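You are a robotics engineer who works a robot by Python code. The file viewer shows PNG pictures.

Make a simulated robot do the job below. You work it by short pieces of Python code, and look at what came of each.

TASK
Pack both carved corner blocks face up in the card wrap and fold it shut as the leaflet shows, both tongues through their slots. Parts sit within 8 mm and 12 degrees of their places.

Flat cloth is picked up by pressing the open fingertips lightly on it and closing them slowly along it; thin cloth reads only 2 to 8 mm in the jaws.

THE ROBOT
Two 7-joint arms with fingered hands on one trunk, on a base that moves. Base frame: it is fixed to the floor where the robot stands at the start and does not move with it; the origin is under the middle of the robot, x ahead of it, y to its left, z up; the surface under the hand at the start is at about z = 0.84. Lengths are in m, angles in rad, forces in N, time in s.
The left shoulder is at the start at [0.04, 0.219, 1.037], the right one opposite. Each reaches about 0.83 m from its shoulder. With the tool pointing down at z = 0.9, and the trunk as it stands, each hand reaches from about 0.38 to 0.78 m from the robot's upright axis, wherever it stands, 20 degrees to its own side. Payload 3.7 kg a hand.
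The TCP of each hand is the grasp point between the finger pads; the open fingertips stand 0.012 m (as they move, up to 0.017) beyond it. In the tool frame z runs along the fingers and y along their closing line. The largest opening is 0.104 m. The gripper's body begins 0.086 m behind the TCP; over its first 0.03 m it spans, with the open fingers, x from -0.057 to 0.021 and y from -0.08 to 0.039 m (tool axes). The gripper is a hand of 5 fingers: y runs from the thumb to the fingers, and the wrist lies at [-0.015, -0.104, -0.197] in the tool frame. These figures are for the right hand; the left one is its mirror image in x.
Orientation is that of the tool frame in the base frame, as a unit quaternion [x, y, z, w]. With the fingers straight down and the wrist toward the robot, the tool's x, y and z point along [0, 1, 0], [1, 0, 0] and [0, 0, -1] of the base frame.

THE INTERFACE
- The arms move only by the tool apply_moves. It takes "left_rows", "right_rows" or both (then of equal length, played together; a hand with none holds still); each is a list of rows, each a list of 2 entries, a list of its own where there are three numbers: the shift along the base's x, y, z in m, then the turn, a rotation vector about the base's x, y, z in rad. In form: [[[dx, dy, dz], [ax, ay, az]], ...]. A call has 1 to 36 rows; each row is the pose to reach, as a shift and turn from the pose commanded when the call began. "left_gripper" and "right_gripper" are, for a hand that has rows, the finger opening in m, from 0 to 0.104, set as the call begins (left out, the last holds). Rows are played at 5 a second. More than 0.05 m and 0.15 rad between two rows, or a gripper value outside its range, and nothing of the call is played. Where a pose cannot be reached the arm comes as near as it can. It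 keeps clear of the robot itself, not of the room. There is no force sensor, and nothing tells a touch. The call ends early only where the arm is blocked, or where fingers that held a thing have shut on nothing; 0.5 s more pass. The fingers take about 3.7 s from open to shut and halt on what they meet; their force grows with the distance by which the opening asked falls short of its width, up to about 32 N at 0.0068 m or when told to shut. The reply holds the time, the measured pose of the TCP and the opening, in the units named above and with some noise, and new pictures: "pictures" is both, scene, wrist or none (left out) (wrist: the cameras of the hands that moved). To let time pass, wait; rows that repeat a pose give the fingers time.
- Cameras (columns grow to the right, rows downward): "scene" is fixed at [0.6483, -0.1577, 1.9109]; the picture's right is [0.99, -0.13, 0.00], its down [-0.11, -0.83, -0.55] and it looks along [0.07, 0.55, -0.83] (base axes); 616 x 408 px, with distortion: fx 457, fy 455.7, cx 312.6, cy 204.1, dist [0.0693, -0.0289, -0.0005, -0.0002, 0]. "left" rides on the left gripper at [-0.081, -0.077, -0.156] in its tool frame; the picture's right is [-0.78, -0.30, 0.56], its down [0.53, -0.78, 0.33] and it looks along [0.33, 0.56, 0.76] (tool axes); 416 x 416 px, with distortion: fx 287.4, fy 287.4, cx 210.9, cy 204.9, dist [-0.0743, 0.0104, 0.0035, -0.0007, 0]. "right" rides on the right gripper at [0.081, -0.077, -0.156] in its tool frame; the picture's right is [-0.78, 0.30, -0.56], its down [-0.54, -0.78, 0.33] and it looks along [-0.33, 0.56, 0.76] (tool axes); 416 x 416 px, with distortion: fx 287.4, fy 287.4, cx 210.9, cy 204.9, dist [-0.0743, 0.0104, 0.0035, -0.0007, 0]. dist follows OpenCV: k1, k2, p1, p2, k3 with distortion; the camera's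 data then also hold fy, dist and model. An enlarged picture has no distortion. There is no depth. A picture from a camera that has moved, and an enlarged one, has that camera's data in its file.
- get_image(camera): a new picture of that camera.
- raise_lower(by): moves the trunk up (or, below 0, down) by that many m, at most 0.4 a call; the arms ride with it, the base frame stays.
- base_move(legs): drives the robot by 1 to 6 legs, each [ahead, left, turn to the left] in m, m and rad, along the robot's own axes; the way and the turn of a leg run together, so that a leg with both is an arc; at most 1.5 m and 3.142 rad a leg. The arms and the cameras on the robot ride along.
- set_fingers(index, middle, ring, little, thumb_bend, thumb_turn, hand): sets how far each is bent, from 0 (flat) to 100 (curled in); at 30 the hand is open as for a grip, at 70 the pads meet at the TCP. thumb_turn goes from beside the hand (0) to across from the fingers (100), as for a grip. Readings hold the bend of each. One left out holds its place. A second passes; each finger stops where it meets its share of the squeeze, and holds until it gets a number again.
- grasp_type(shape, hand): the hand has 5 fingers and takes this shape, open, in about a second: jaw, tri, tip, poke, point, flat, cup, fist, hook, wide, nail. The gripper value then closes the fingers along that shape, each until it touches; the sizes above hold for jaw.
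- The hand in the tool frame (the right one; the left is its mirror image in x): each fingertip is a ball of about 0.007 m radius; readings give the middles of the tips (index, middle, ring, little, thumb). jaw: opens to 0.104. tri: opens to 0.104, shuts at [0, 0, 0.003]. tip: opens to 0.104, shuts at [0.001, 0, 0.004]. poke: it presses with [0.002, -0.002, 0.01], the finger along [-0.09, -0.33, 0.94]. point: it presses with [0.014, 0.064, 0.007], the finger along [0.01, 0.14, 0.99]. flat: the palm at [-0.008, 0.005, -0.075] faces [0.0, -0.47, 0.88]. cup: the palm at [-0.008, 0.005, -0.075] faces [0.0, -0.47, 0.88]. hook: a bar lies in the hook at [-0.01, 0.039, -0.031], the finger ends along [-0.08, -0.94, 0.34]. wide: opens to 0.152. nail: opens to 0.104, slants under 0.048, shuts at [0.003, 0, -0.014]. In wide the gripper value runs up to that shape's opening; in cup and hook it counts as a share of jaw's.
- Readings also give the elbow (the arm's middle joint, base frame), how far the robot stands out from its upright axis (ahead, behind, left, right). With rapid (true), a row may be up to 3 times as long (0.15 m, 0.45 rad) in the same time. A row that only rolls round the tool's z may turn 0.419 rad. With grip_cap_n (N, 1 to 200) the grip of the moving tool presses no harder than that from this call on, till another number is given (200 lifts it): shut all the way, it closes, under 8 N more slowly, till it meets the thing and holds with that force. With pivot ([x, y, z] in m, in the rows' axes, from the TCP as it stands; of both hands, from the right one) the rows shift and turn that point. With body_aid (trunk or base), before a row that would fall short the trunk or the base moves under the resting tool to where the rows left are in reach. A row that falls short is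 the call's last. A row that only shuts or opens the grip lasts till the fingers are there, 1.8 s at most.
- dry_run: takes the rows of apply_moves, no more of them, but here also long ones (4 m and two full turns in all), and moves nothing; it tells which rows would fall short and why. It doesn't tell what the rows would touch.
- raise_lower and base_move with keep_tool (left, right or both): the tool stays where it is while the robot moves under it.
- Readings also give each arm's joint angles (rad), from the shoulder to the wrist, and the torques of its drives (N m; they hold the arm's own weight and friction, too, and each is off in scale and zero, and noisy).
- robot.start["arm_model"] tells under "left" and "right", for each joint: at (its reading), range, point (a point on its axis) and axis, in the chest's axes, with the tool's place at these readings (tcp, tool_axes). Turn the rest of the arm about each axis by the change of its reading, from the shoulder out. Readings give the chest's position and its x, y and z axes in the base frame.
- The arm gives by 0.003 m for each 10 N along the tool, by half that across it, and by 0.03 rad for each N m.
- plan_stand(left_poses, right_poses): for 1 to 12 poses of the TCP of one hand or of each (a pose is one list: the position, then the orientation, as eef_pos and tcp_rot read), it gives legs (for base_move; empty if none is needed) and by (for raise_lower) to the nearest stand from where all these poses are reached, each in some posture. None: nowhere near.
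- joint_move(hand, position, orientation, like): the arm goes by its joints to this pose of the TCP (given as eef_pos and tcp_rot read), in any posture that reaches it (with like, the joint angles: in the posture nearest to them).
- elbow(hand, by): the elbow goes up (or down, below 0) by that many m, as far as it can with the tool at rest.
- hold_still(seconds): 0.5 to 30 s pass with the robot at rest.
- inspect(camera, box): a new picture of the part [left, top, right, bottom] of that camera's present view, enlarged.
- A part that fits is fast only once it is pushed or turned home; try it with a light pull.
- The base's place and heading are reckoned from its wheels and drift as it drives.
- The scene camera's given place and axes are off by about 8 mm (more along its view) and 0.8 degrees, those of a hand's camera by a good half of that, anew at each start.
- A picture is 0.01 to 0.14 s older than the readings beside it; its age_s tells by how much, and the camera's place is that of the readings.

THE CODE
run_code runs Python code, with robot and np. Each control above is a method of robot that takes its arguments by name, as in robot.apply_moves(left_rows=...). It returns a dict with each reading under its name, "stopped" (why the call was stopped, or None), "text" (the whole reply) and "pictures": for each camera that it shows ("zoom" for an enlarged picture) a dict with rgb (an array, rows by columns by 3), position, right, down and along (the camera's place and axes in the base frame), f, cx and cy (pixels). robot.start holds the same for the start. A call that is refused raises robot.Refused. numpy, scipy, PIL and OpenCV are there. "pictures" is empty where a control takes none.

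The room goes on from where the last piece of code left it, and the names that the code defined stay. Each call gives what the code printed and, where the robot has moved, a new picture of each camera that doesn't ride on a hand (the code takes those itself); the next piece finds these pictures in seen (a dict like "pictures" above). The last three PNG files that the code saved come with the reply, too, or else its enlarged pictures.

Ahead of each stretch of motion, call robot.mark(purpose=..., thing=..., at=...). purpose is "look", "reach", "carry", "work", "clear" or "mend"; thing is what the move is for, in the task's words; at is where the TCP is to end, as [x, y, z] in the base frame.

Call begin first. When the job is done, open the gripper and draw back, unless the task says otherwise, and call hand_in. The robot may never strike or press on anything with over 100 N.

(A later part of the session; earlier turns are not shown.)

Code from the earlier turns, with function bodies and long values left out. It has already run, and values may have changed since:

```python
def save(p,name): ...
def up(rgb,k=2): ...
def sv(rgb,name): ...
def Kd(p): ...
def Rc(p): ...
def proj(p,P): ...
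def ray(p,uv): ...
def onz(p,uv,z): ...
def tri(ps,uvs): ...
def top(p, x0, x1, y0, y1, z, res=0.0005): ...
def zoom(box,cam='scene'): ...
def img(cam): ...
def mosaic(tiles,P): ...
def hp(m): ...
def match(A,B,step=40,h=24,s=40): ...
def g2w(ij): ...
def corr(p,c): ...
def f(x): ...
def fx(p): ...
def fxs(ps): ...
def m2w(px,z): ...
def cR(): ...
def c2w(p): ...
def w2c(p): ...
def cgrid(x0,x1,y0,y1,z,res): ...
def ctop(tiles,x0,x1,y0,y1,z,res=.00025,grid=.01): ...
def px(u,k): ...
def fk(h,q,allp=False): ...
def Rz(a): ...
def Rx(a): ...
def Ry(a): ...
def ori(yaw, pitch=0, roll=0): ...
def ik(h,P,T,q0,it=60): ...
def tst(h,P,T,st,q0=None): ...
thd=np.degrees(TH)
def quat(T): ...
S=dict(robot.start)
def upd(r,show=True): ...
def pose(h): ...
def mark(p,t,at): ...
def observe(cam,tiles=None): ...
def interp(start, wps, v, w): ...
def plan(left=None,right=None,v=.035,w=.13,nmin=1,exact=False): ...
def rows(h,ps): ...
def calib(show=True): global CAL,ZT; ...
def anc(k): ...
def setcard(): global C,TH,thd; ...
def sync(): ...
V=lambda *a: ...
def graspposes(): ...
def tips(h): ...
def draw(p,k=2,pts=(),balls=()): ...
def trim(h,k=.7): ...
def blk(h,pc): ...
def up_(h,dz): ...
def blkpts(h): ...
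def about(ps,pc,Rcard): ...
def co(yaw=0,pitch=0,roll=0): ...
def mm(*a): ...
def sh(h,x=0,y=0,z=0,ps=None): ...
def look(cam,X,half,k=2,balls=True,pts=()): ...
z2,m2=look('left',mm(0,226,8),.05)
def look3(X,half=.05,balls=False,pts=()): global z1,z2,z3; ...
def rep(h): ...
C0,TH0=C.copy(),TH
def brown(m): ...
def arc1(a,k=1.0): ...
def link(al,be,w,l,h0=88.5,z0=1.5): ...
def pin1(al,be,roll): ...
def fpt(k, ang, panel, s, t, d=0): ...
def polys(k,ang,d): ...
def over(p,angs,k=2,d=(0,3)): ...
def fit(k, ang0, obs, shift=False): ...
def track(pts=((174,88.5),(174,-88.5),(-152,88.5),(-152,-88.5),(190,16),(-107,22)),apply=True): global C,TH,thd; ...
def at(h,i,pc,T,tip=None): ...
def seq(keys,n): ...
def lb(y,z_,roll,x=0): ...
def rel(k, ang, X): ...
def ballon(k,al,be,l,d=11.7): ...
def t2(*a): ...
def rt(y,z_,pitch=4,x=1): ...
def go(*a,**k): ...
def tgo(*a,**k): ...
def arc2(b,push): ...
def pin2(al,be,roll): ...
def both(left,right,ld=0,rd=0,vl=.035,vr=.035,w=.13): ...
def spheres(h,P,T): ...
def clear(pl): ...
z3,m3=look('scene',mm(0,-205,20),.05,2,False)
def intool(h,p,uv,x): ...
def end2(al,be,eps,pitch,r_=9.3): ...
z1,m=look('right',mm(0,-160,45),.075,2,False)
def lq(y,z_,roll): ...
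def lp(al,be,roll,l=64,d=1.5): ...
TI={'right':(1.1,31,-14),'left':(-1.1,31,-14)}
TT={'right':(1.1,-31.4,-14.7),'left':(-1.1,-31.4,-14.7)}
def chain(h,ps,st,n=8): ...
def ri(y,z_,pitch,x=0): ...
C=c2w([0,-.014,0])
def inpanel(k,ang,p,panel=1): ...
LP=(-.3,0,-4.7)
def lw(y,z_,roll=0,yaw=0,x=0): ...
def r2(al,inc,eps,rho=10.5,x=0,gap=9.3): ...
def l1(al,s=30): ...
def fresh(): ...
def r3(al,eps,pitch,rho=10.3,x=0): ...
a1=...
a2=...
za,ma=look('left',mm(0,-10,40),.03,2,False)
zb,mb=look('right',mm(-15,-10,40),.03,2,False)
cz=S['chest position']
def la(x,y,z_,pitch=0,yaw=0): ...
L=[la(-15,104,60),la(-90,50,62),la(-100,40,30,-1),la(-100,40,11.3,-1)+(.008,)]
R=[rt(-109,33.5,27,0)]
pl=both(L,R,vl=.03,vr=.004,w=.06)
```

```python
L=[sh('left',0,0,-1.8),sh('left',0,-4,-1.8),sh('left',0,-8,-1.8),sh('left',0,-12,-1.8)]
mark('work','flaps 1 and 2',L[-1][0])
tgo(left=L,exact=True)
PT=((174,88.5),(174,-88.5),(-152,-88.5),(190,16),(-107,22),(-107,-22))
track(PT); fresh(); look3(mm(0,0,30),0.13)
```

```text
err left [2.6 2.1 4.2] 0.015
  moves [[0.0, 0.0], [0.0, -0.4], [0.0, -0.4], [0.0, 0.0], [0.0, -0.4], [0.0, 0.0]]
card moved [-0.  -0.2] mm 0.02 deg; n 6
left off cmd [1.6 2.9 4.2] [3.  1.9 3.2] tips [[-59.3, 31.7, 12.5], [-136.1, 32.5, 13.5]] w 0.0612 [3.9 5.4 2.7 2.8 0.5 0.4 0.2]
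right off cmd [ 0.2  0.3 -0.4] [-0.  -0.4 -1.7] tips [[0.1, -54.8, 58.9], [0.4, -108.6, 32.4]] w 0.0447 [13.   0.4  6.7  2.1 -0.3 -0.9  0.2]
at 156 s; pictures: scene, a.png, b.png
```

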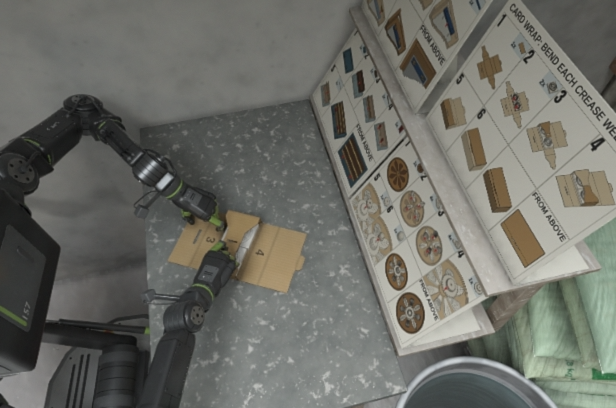

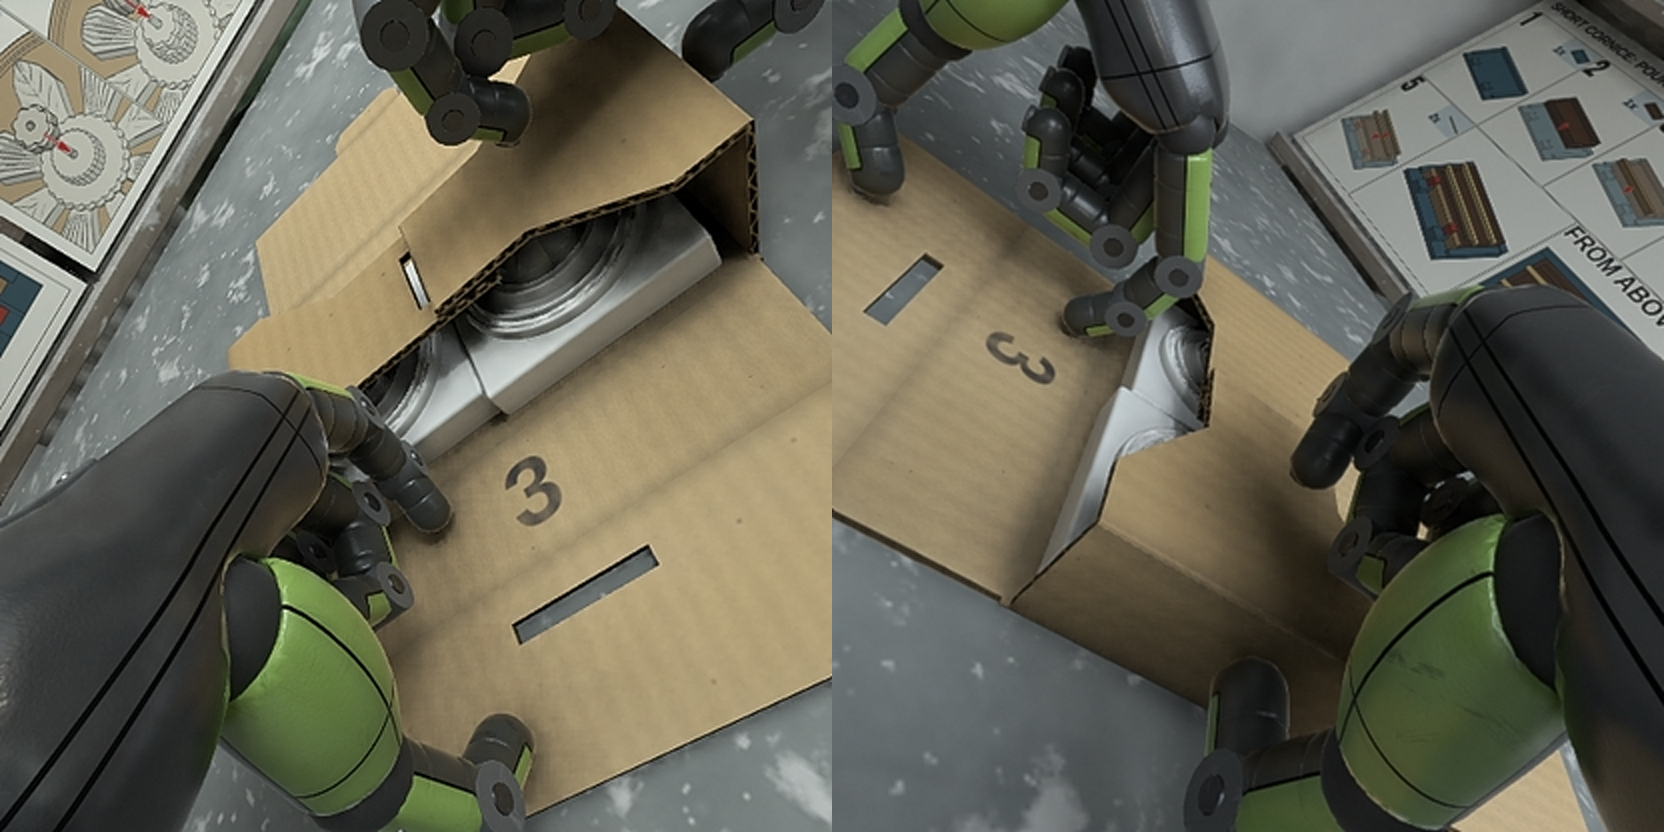

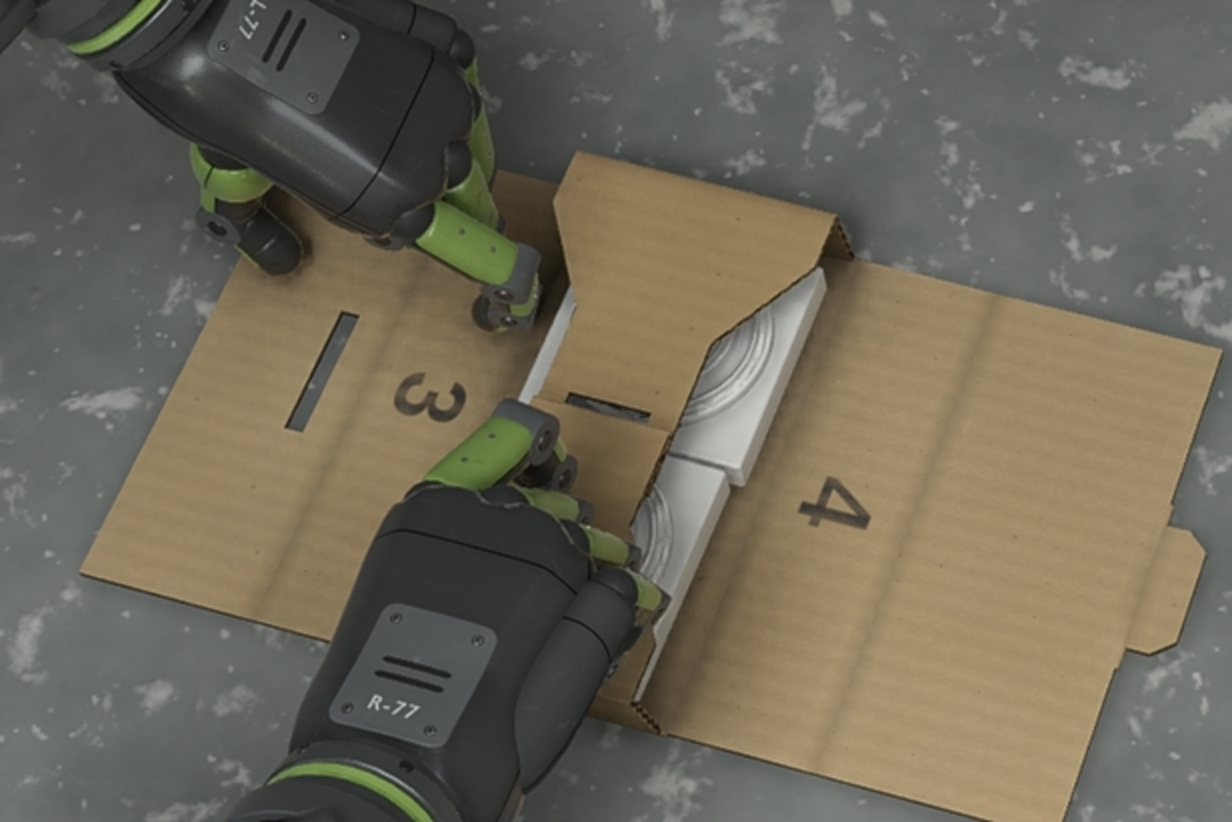

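```python
R=[rt(y,34,27,0) for y in(-103,-98.5,-95,-95,-102)]+[rt(-110,40,24,0)]
L=[sh('left',0,1.5,.6)]*len(R)
mark('work','flaps 1 and 2',R[2][0])
tgo(left=L,right=R,exact=True)
track(PT); fresh(); look3(mm(0,0,30),0.13)
```

```text
err left [3.2 3.  1.9] 0.016
  moves [[-2.4, 8.4], [2.0, 8.0], [2.0, 0.4], [-0.4, 8.8], [-0.4, 1.2], [0.4, 1.6]]
card moved [-0.1  4. ] mm 1.39 deg; n 6
left off cmd [1.8 3.9 1.9] [1.8 1.3 1.6] tips [[-59.1, 30.9, 11.3], [-136.6, 31.5, 11.7]] w 0.0614 [3.9 6.4 3.6 1.1 0.3 0.3 0.1]
right off cmd [ 0.8 -0.7 -0.7] [-0.1  0.6 -2.3] tips [[-1.2, -58.9, 62.2], [-2.3, -114.0, 38.2]] w 0.0459 [14.1 -0.6  6.5  1.2 -0.1 -1.1  0.1]
at 158 s; pictures: scene, a.png, b.png
```

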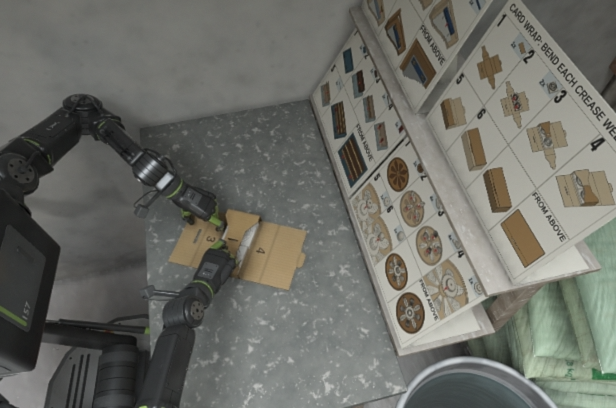

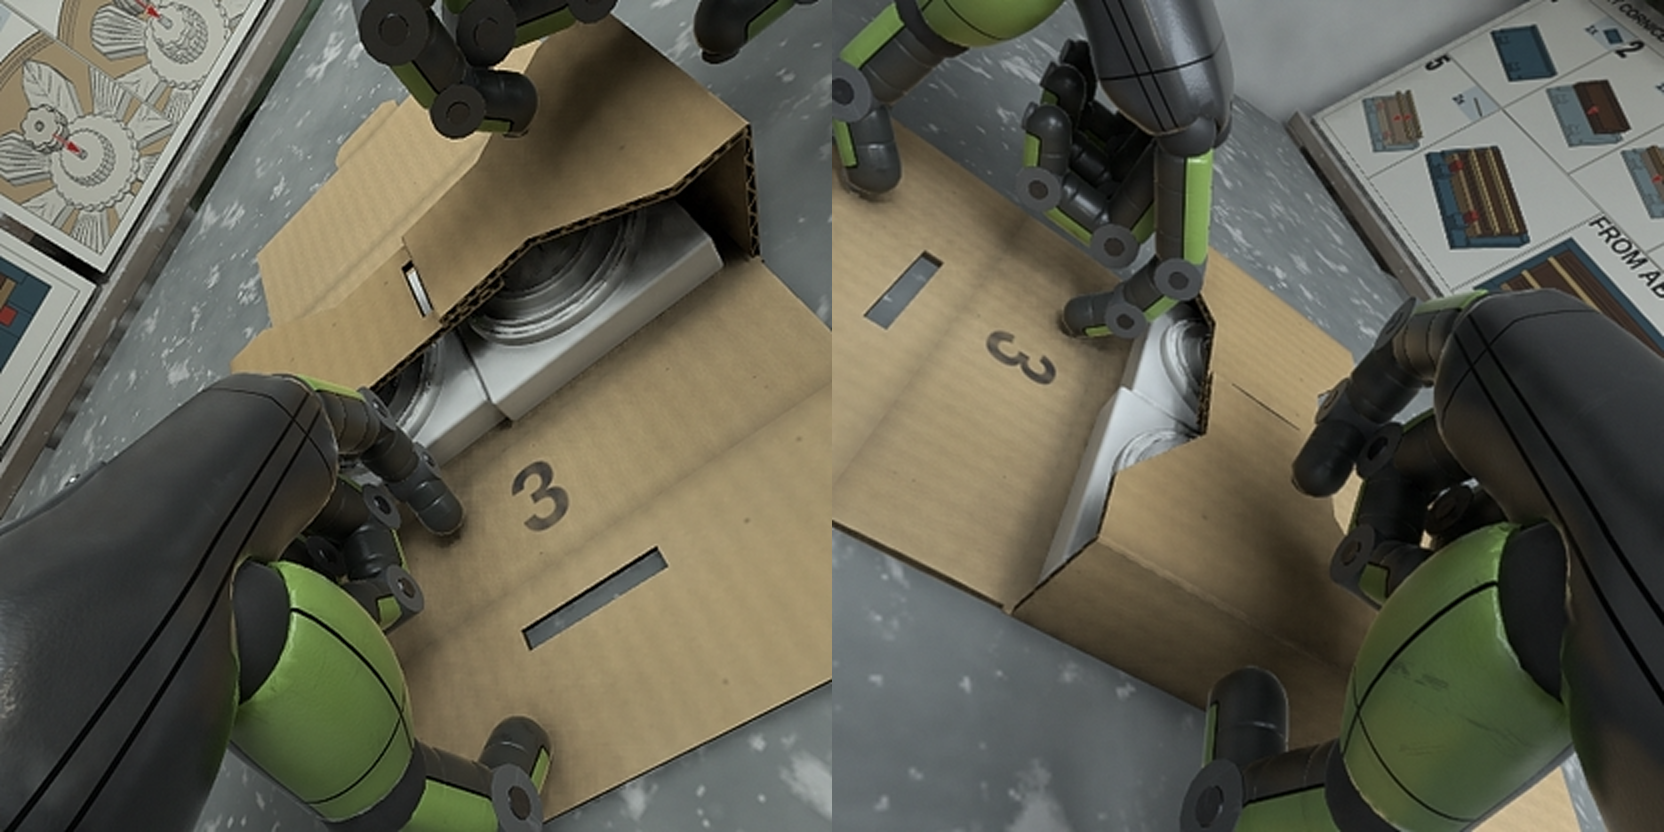

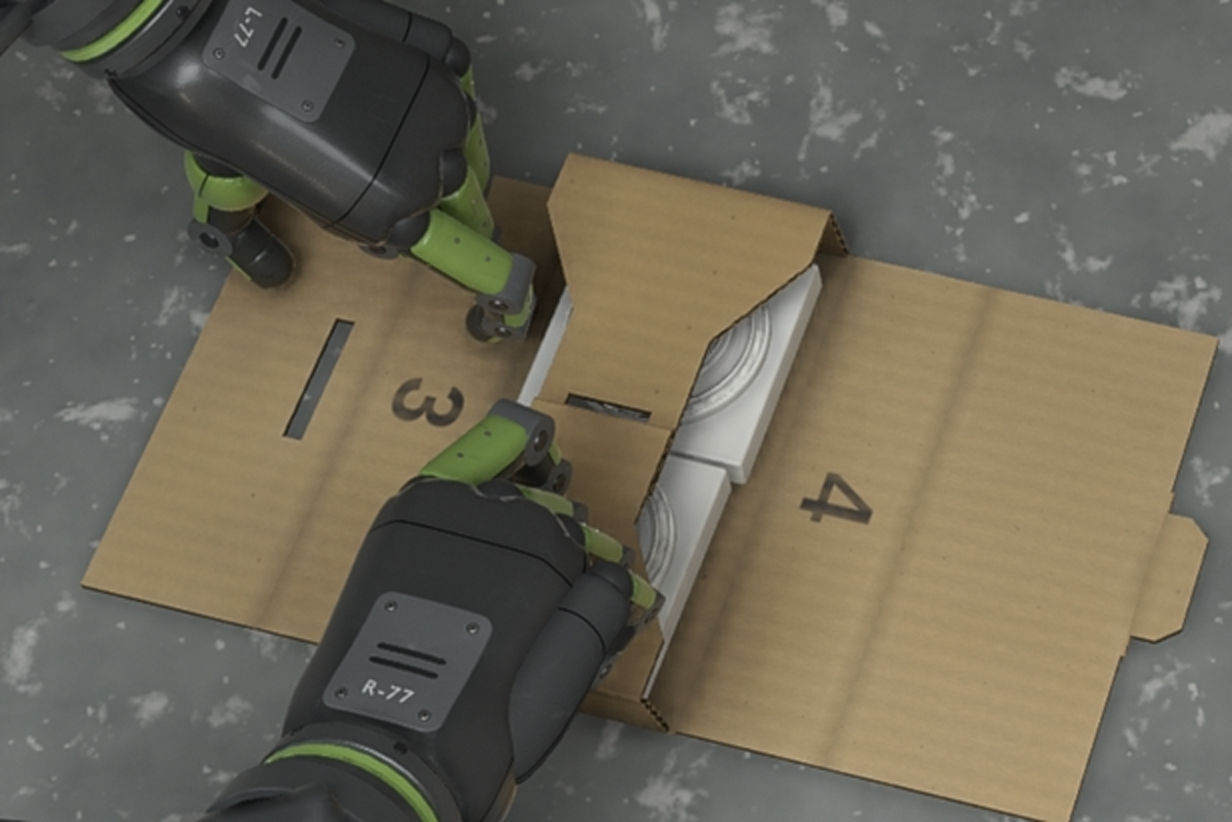

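```python
a1=fit(1,[100,70],[(z3,(832,211),1,0,45.3,3),(z3,(706,341),1,55.3,23.2,3),(z3,(652,412),1,84.3,13.8,3),(z3,(569,393),1,84.3,-13.8,3),(z3,(568,154),1,0,-45.3,3),(z2,(401,267),1,84.3,13.8,3),(z2,(424,319),1,84.3,-13.8,3),(z1,(384,322),1,55.3,-23.2,3)])
a2=fit(2,[70,95],[(z1,(266,536),1,0,-45.3,3),(z1,(284,472),1,20.3,-45.3,3),(z1,(374,434),1,54.5,-23.2,3),(z3,(670,430),1,89,23.2,3),(z3,(641,697),1,0,45.3,3),(z2,(404,238),1,89,23.2,3),(z2,(442,318),1,89,-23.2,3),(z2,(746,124),1,0,-45.3,3),(z2,(528,239),1,54.5,-23.2,3)])
print(inpanel(1,a1,[fpt(2,a2,2,0,0,1.5)]),np.round((C-C0)*1000,1),thd)
za,ma=look('left',mm(0,-10,35),.035,2,False); sv(ma,'a.png')
```

```text
flap 1 angles [99.  82.5] shift [0.1 0. ] res mm [-0.6 -0.1  1.1  0.  -0.5  0.4 -0.3  0.2 -0.  -0.7 -0.1  0.2 -0.6 -0.7 -0.6  0.4]
flap 2 angles [ 78.7 103.4] shift [0.  0.1] res mm [ 0.1 -0.6 -0.4 -0.1 -0.7  0.7  0.4  0.7 -0.8  0.  -0.6 -0.5 -0.6  0.4 -0.6 -0.4  0.2 -0.3]
[[90.3  0.   3.9]] [12.8 27.   0. ] -21.81659881035333
at 158 s; pictures: a.png
```

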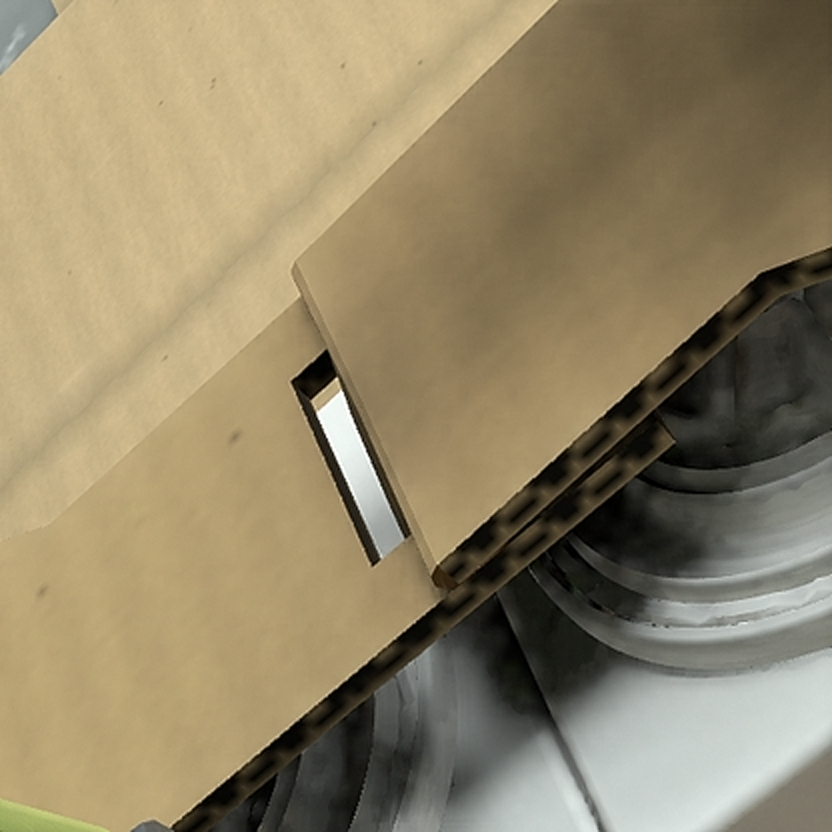

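```python
R=[rt(-110,35,26,-18)]+[rt(y,35,25,-24) for y in(-104,-97,-91,-86.5)]
L=[sh('left',0,1.5,-2.2)]*len(R)
pl=dict(left=L,right=R,exact=True); clear(pl)
mark('work','flaps 1 and 2',R[-1][0])
tgo(**pl)
upd(robot.hold_still(seconds=3),False)
track(PT); fresh(); look3(mm(0,0,30),0.13)
```

```text
hand-hand gap mm [56, 46, 41, 37, 34]
  err left [3.6 1.2 4.9] 0.01
  err right [ 2.  -4.4 -0.7] 0.004
  moves [[2.8, 5.2], [-1.6, 6.8], [0.0, 7.2]]
card moved [-0.9 11.3] mm 2.29 deg; n 3
left off cmd [3.  2.1 5. ] [2.6 0.9 3.8] tips [[-56.6, 21.3, 11.4], [-132.7, 26.3, 12.3]] w 0.061 [3.8 4.7 2.5 1.2 0.4 0.3 0. ]
right off cmd [ 2.  -3.8 -2.2] [ 3.4 -3.3 -4.2] tips [[-22.1, -45.5, 56.4], [-26.3, -98.7, 32.0]] w 0.0449 [13.8 -5.1  8.2  3.2 -0.1 -2.4  0.4]
at 162 s; pictures: scene, a.png, b.png
```

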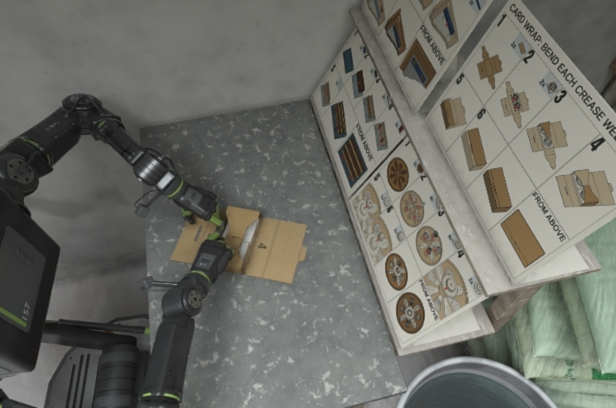

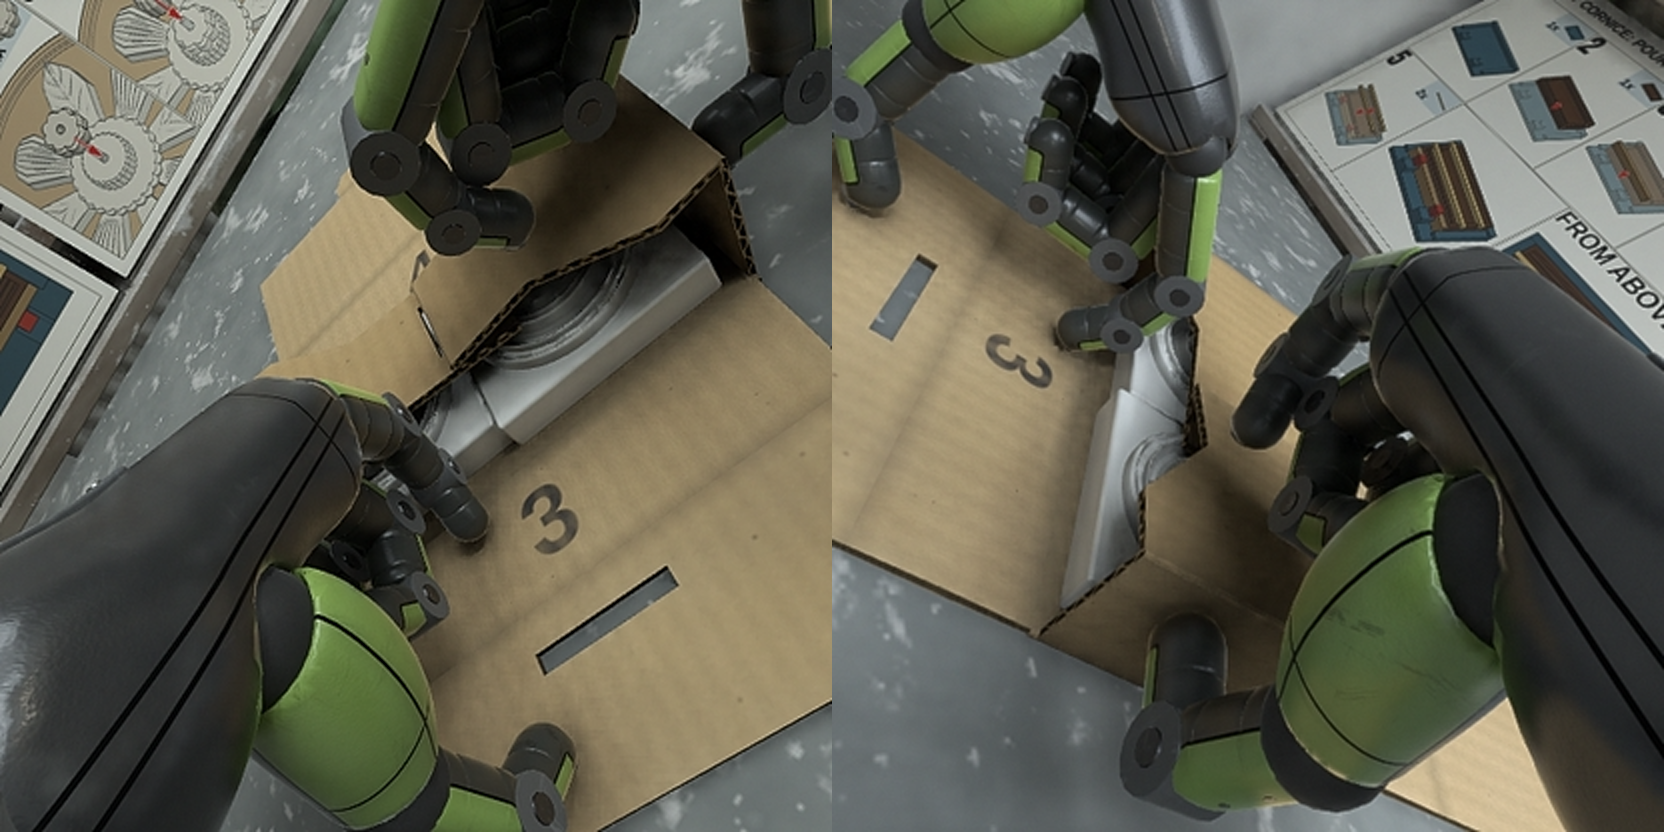

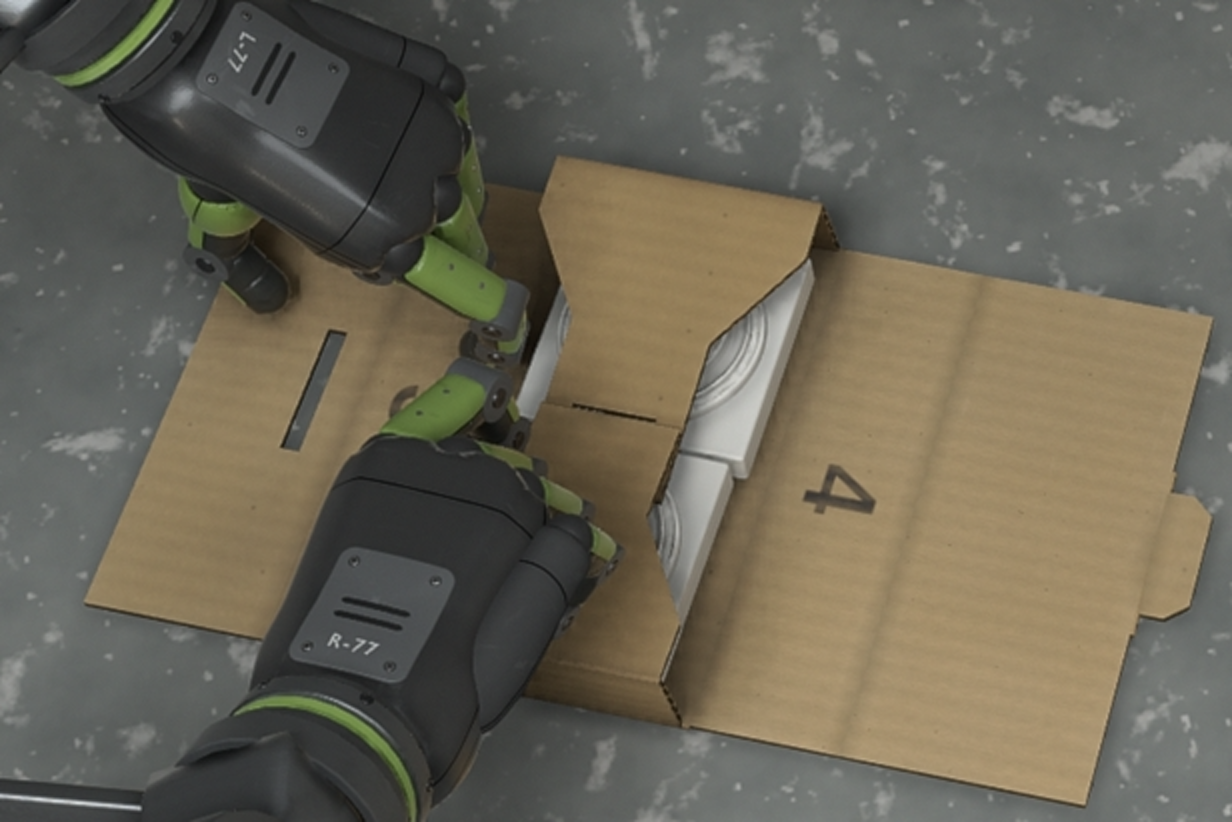

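```python
track(PT)
a1=fit(1,[100,70],[(z3,(822,204),1,0,45.3,3),(z3,(707,347),1,55.3,23.2,3),(z3,(656,417),1,84.3,13.8,3),(z3,(573,403),1,84.3,-13.8,3),(z3,(557,157),1,0,-45.3,3),(z2,(415,309),1,84.3,13.8,3),(z2,(440,359),1,84.3,-13.8,3)])
a2=fit(2,[70,95],[(z1,(313,552),1,0,-45.3,3),(z1,(316,485),1,20.3,-45.3,3),(z1,(376,446),1,54.5,-23.2,3),(z3,(679,428),1,89,23.2,3),(z3,(660,680),1,0,45.3,3),(z2,(411,292),1,89,23.2,3),(z2,(452,366),1,89,-23.2,3),(z2,(720,159),1,0,-45.3,3),(z2,(524,281),1,54.5,-23.2,3)])
print(inpanel(1,a1,[fpt(2,a2,2,0,0,1.5)]),np.round(fpt(2,a2,2,0,0,1.5),1),np.round(fpt(1,a1,1,110.8,0,0),1),np.round((C-C0)*1000,1),thd)
za,ma=look('left',mm(0,-10,35),.035,2,False); zb,mb=look('right',mm(-20,-10,30),.035,2,False); sv(np.hstack([ma,mb]),'a.png'); zc,mc=look('scene',mm(10,0,30),.04,2,False); sv(mc,'b.png')
```

```text
moves [[0.0, 0.4], [0.4, 0.4], [-12.8, 6.0], [0.0, 0.8], [0.0, 0.0], [0.0, 0.4]]
card moved [0.1 0.3] mm 0.08 deg; n 5
flap 1 angles [99.1 87.5] shift [-0.   0.1] res mm [-0.2 -0.1  0.7 -1.  -0.2  1.2 -0.3  0.5 -0.4 -0.8  0.2  0.1 -0.5 -0.5]
flap 2 angles [ 84.1 103.6] shift [0.2 0.1] res mm [-0.1 -1.3 -1.4 -0.2 -1.   0.1  0.6  1.2 -0.5 -0.6 -0.1 -2.4 -0.5  0.1 -1.2 -0.5  0.4  0.2]
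[[87.4  0.   3.6]] [ 0.  -4.6 30.7] [  0.  -27.4  24.5] [16.4 38.1  0. ] -19.445442264237354
at 162 s; pictures: a.png, b.png
```

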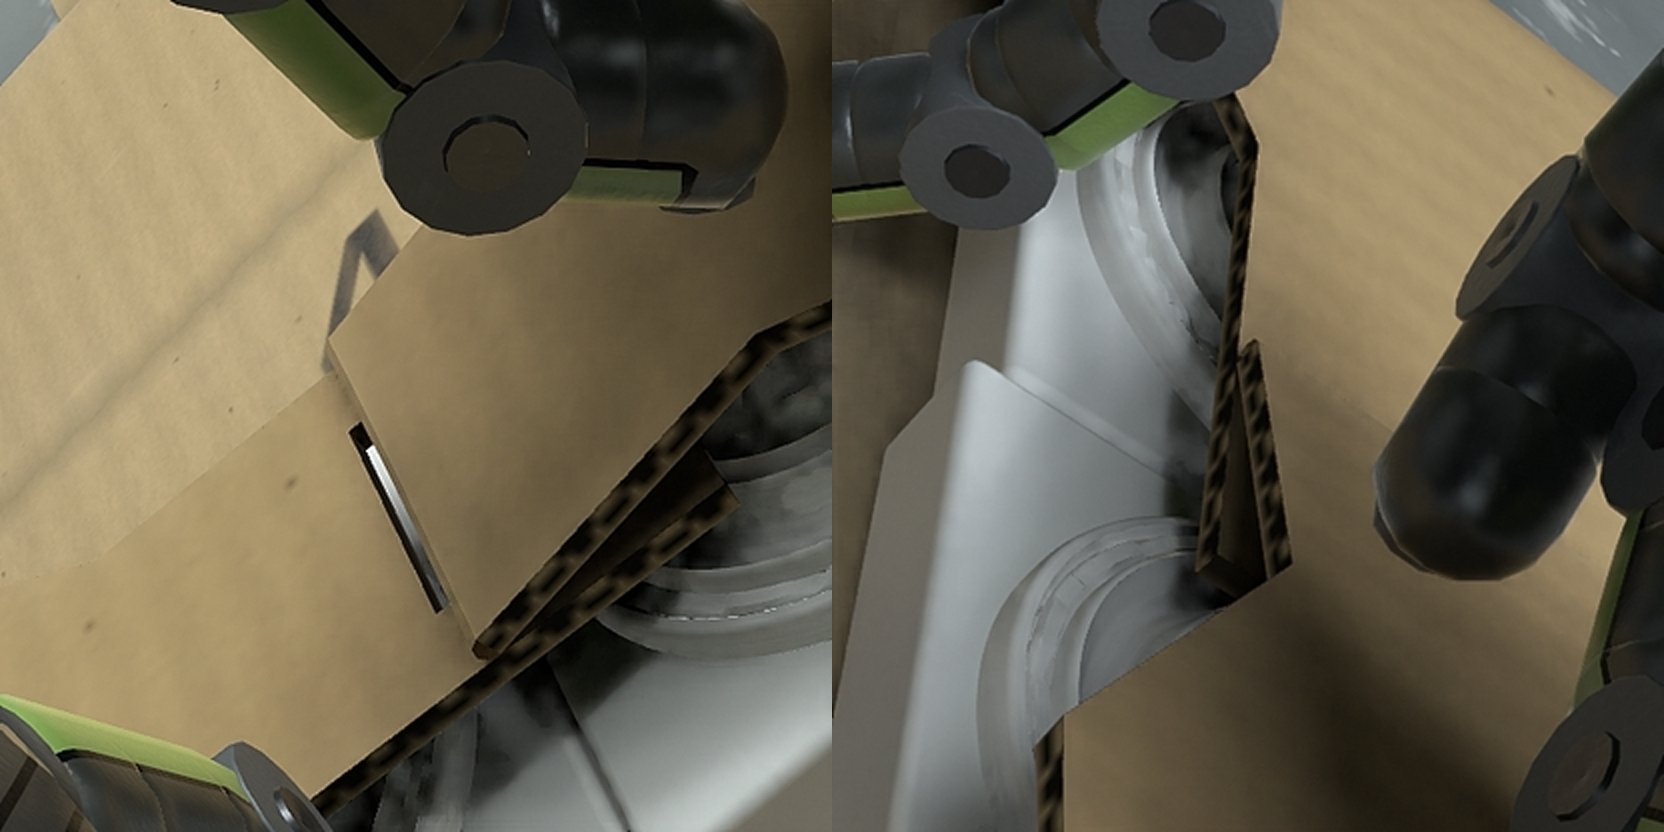

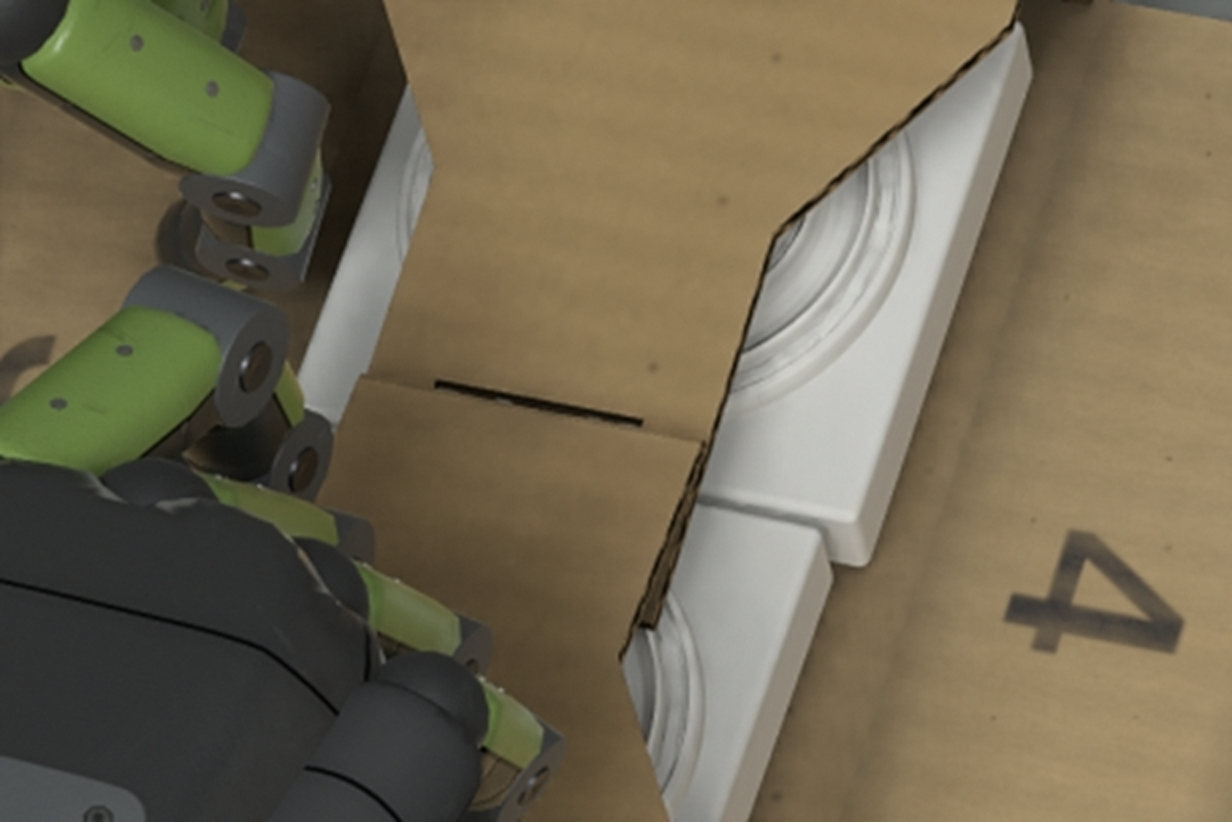

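```python
R=[rt(-101,34,25,-24),rt(-107,34,25,-22),rt(-114,34,25,-10),rt(-114,34,25,0)]
L=[sh('left',0,0,1.5),sh('left',0,0,4),sh('left',0,2,12),sh('left',-3,8,25)]
mark('clear','card wrap',R[-1][0])
tgo(left=L,right=R,exact=True)
track(PT); fresh(); look3(mm(0,0,30),0.13)
```

```text
moves [[0.0, 0.0], [0.0, -0.4], [-12.4, 6.0], [0.0, 0.0], [0.0, 0.0], [0.0, 0.4]]
card moved [-0.   0.1] mm -0.06 deg; n 5
left off cmd [-0.2  0.9 -2.4] [ 1.2  0.7 -1.9] tips [[-61.9, 28.0, 29.5], [-138.7, 34.2, 32.5]] w 0.061 [ 7.   6.   5.6  1.8 -0.1  0.6  0.1]
right off cmd [ 2.6 -1.1  0.1] [ 0.3 -1.2 -3.2] tips [[1.4, -60.3, 56.9], [1.7, -114.9, 32.2]] w 0.0451 [14.7 -0.   6.5  1.3 -0.2 -1.1  0.2]
at 164 s; pictures: scene, a.png, b.png
```

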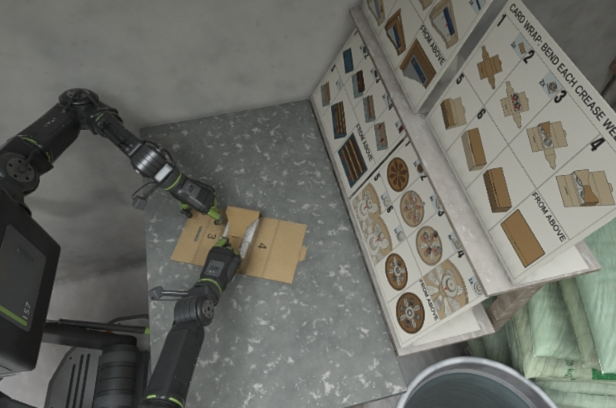

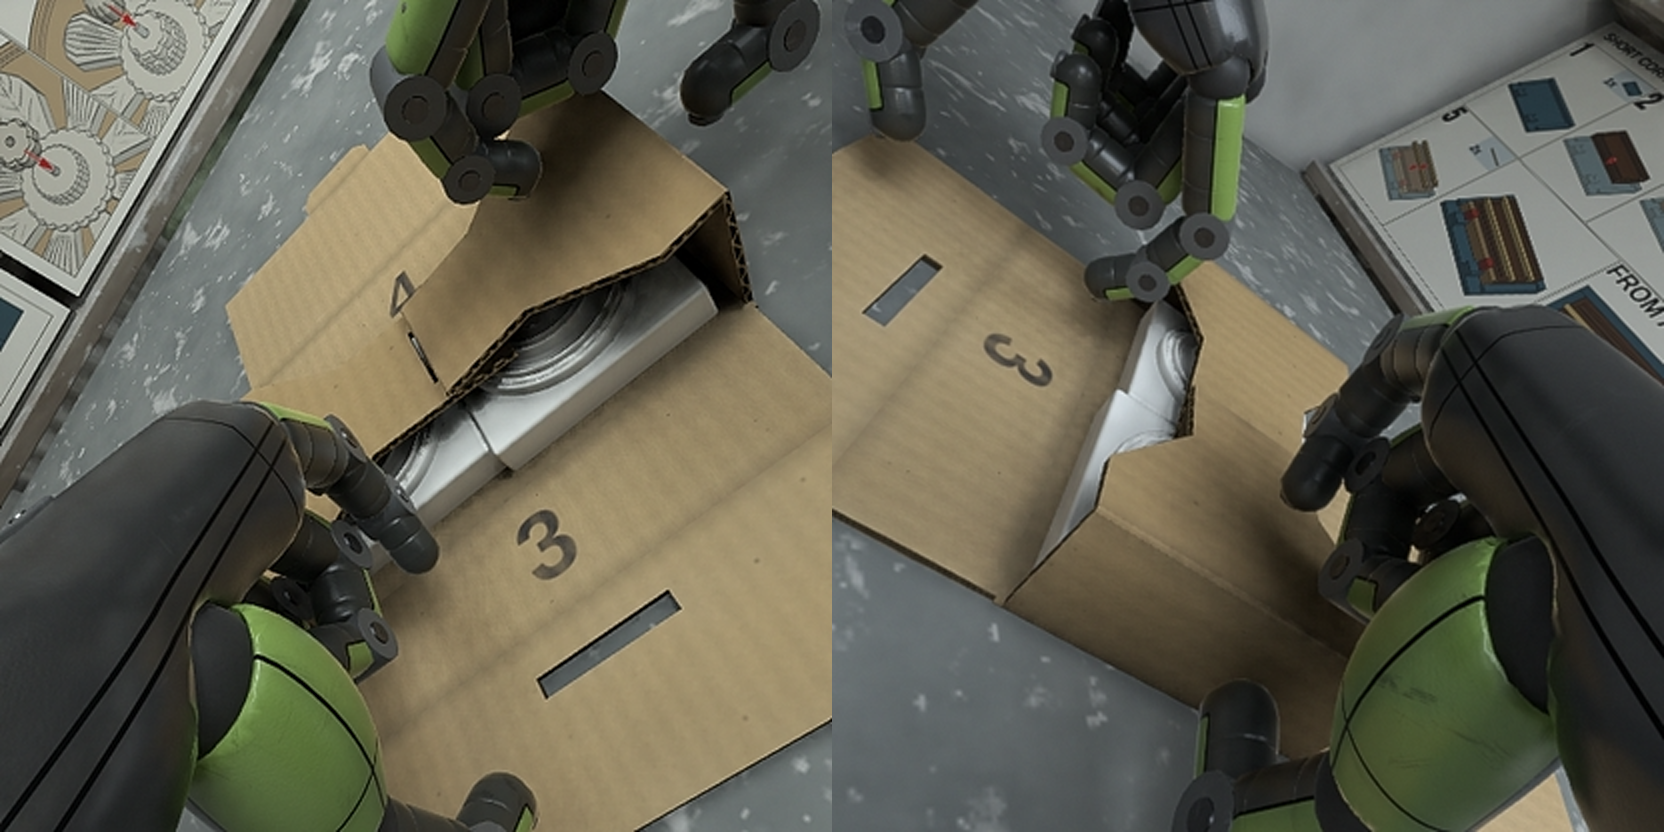

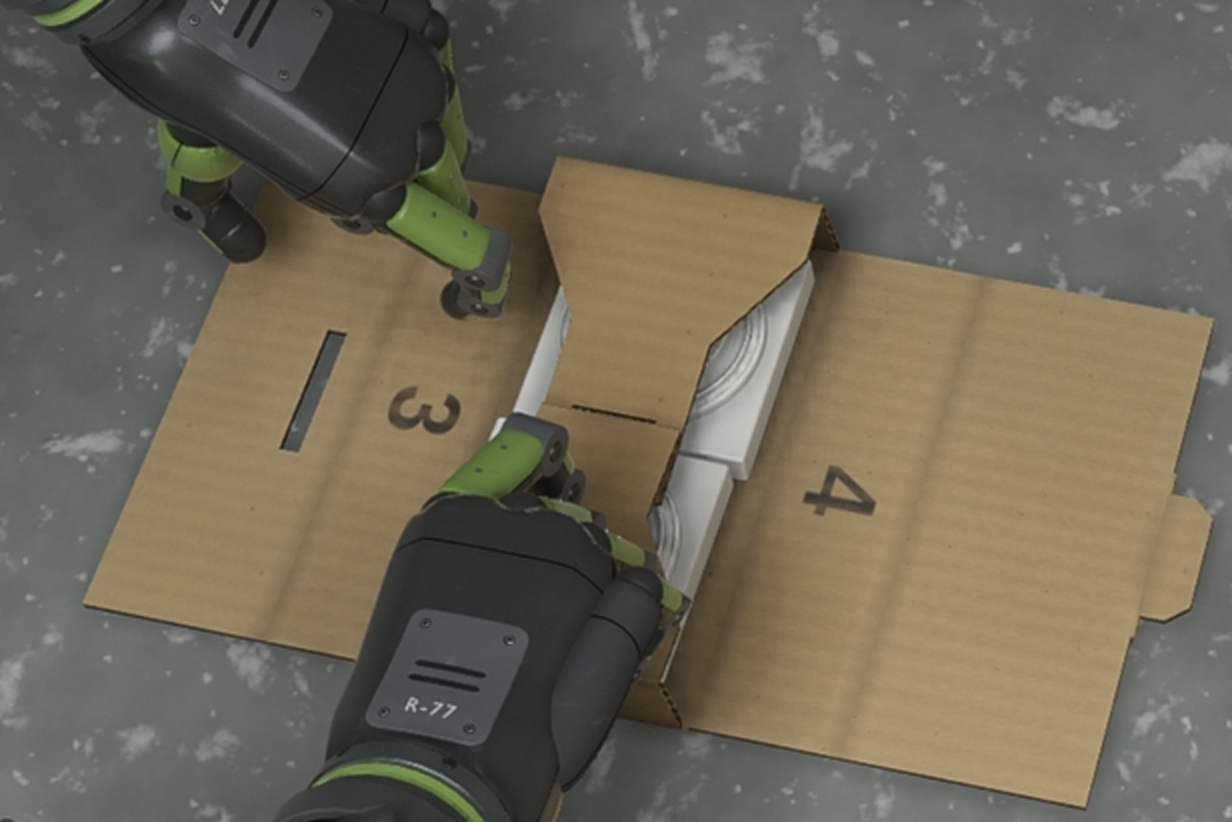

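```python
zu=fpt(1,[99.1,87.5],1,68,0,0); print(zu)
L=[(mm(-85,25,58),co(0)),(mm(-1.5,14,60),co(0,.8)),(mm(-1.5,14,zu[2]-5.3),co(0,.8),.012)]
R=[rt(-118,48,18,12)]
pl=both(L,R,vl=.03,vr=.004,w=.06); clear(pl); go(**pl,dry=True)
mark('mend','flap 1',L[-1][0])
tgo(**pl,lg=.057)
fresh(); look3(mm(0,15,30),0.05,True)
```

```text
[ 0.     15.1605 29.4197]
hand-hand gap mm [50, 39, 36, 34, 27, 22, 20]
7 rows: every row is in reach
left fingertips at the last pose, as now bent (base frame): [[0.553, 0.461, 0.867], [0.516, 0.484, 0.91], [0.519, 0.5, 0.918], [0.521, 0.512, 0.925], [0.481, 0.487, 0.867]]
right fingertips at the last pose, as now bent (base frame): [[0.504, 0.398, 0.905], [0.499, 0.354, 0.926], [0.512, 0.344, 0.933], [0.523, 0.337, 0.939], [0.485, 0.344, 0.887]]
left off cmd [1.5 1.1 0.2] [ 0.9  1.2 -1.2] tips [[35.1, 14.9, 30.9], [-36.1, 15.6, 31.0]] w 0.0571 [ 9.6  5.1  5.9  2.9 -0.2  0.7  0.2]
right off cmd [ 0.5 -1.1 -0.2] [ 1.4 -0.5 -2.1] tips [[12.9, -61.4, 64.6], [12.6, -119.4, 46.6]] w 0.0458 [14.4  0.1  6.6 -0.4 -0.1 -0.9  0.1]
at 166 s; pictures: scene, a.png, b.png
```

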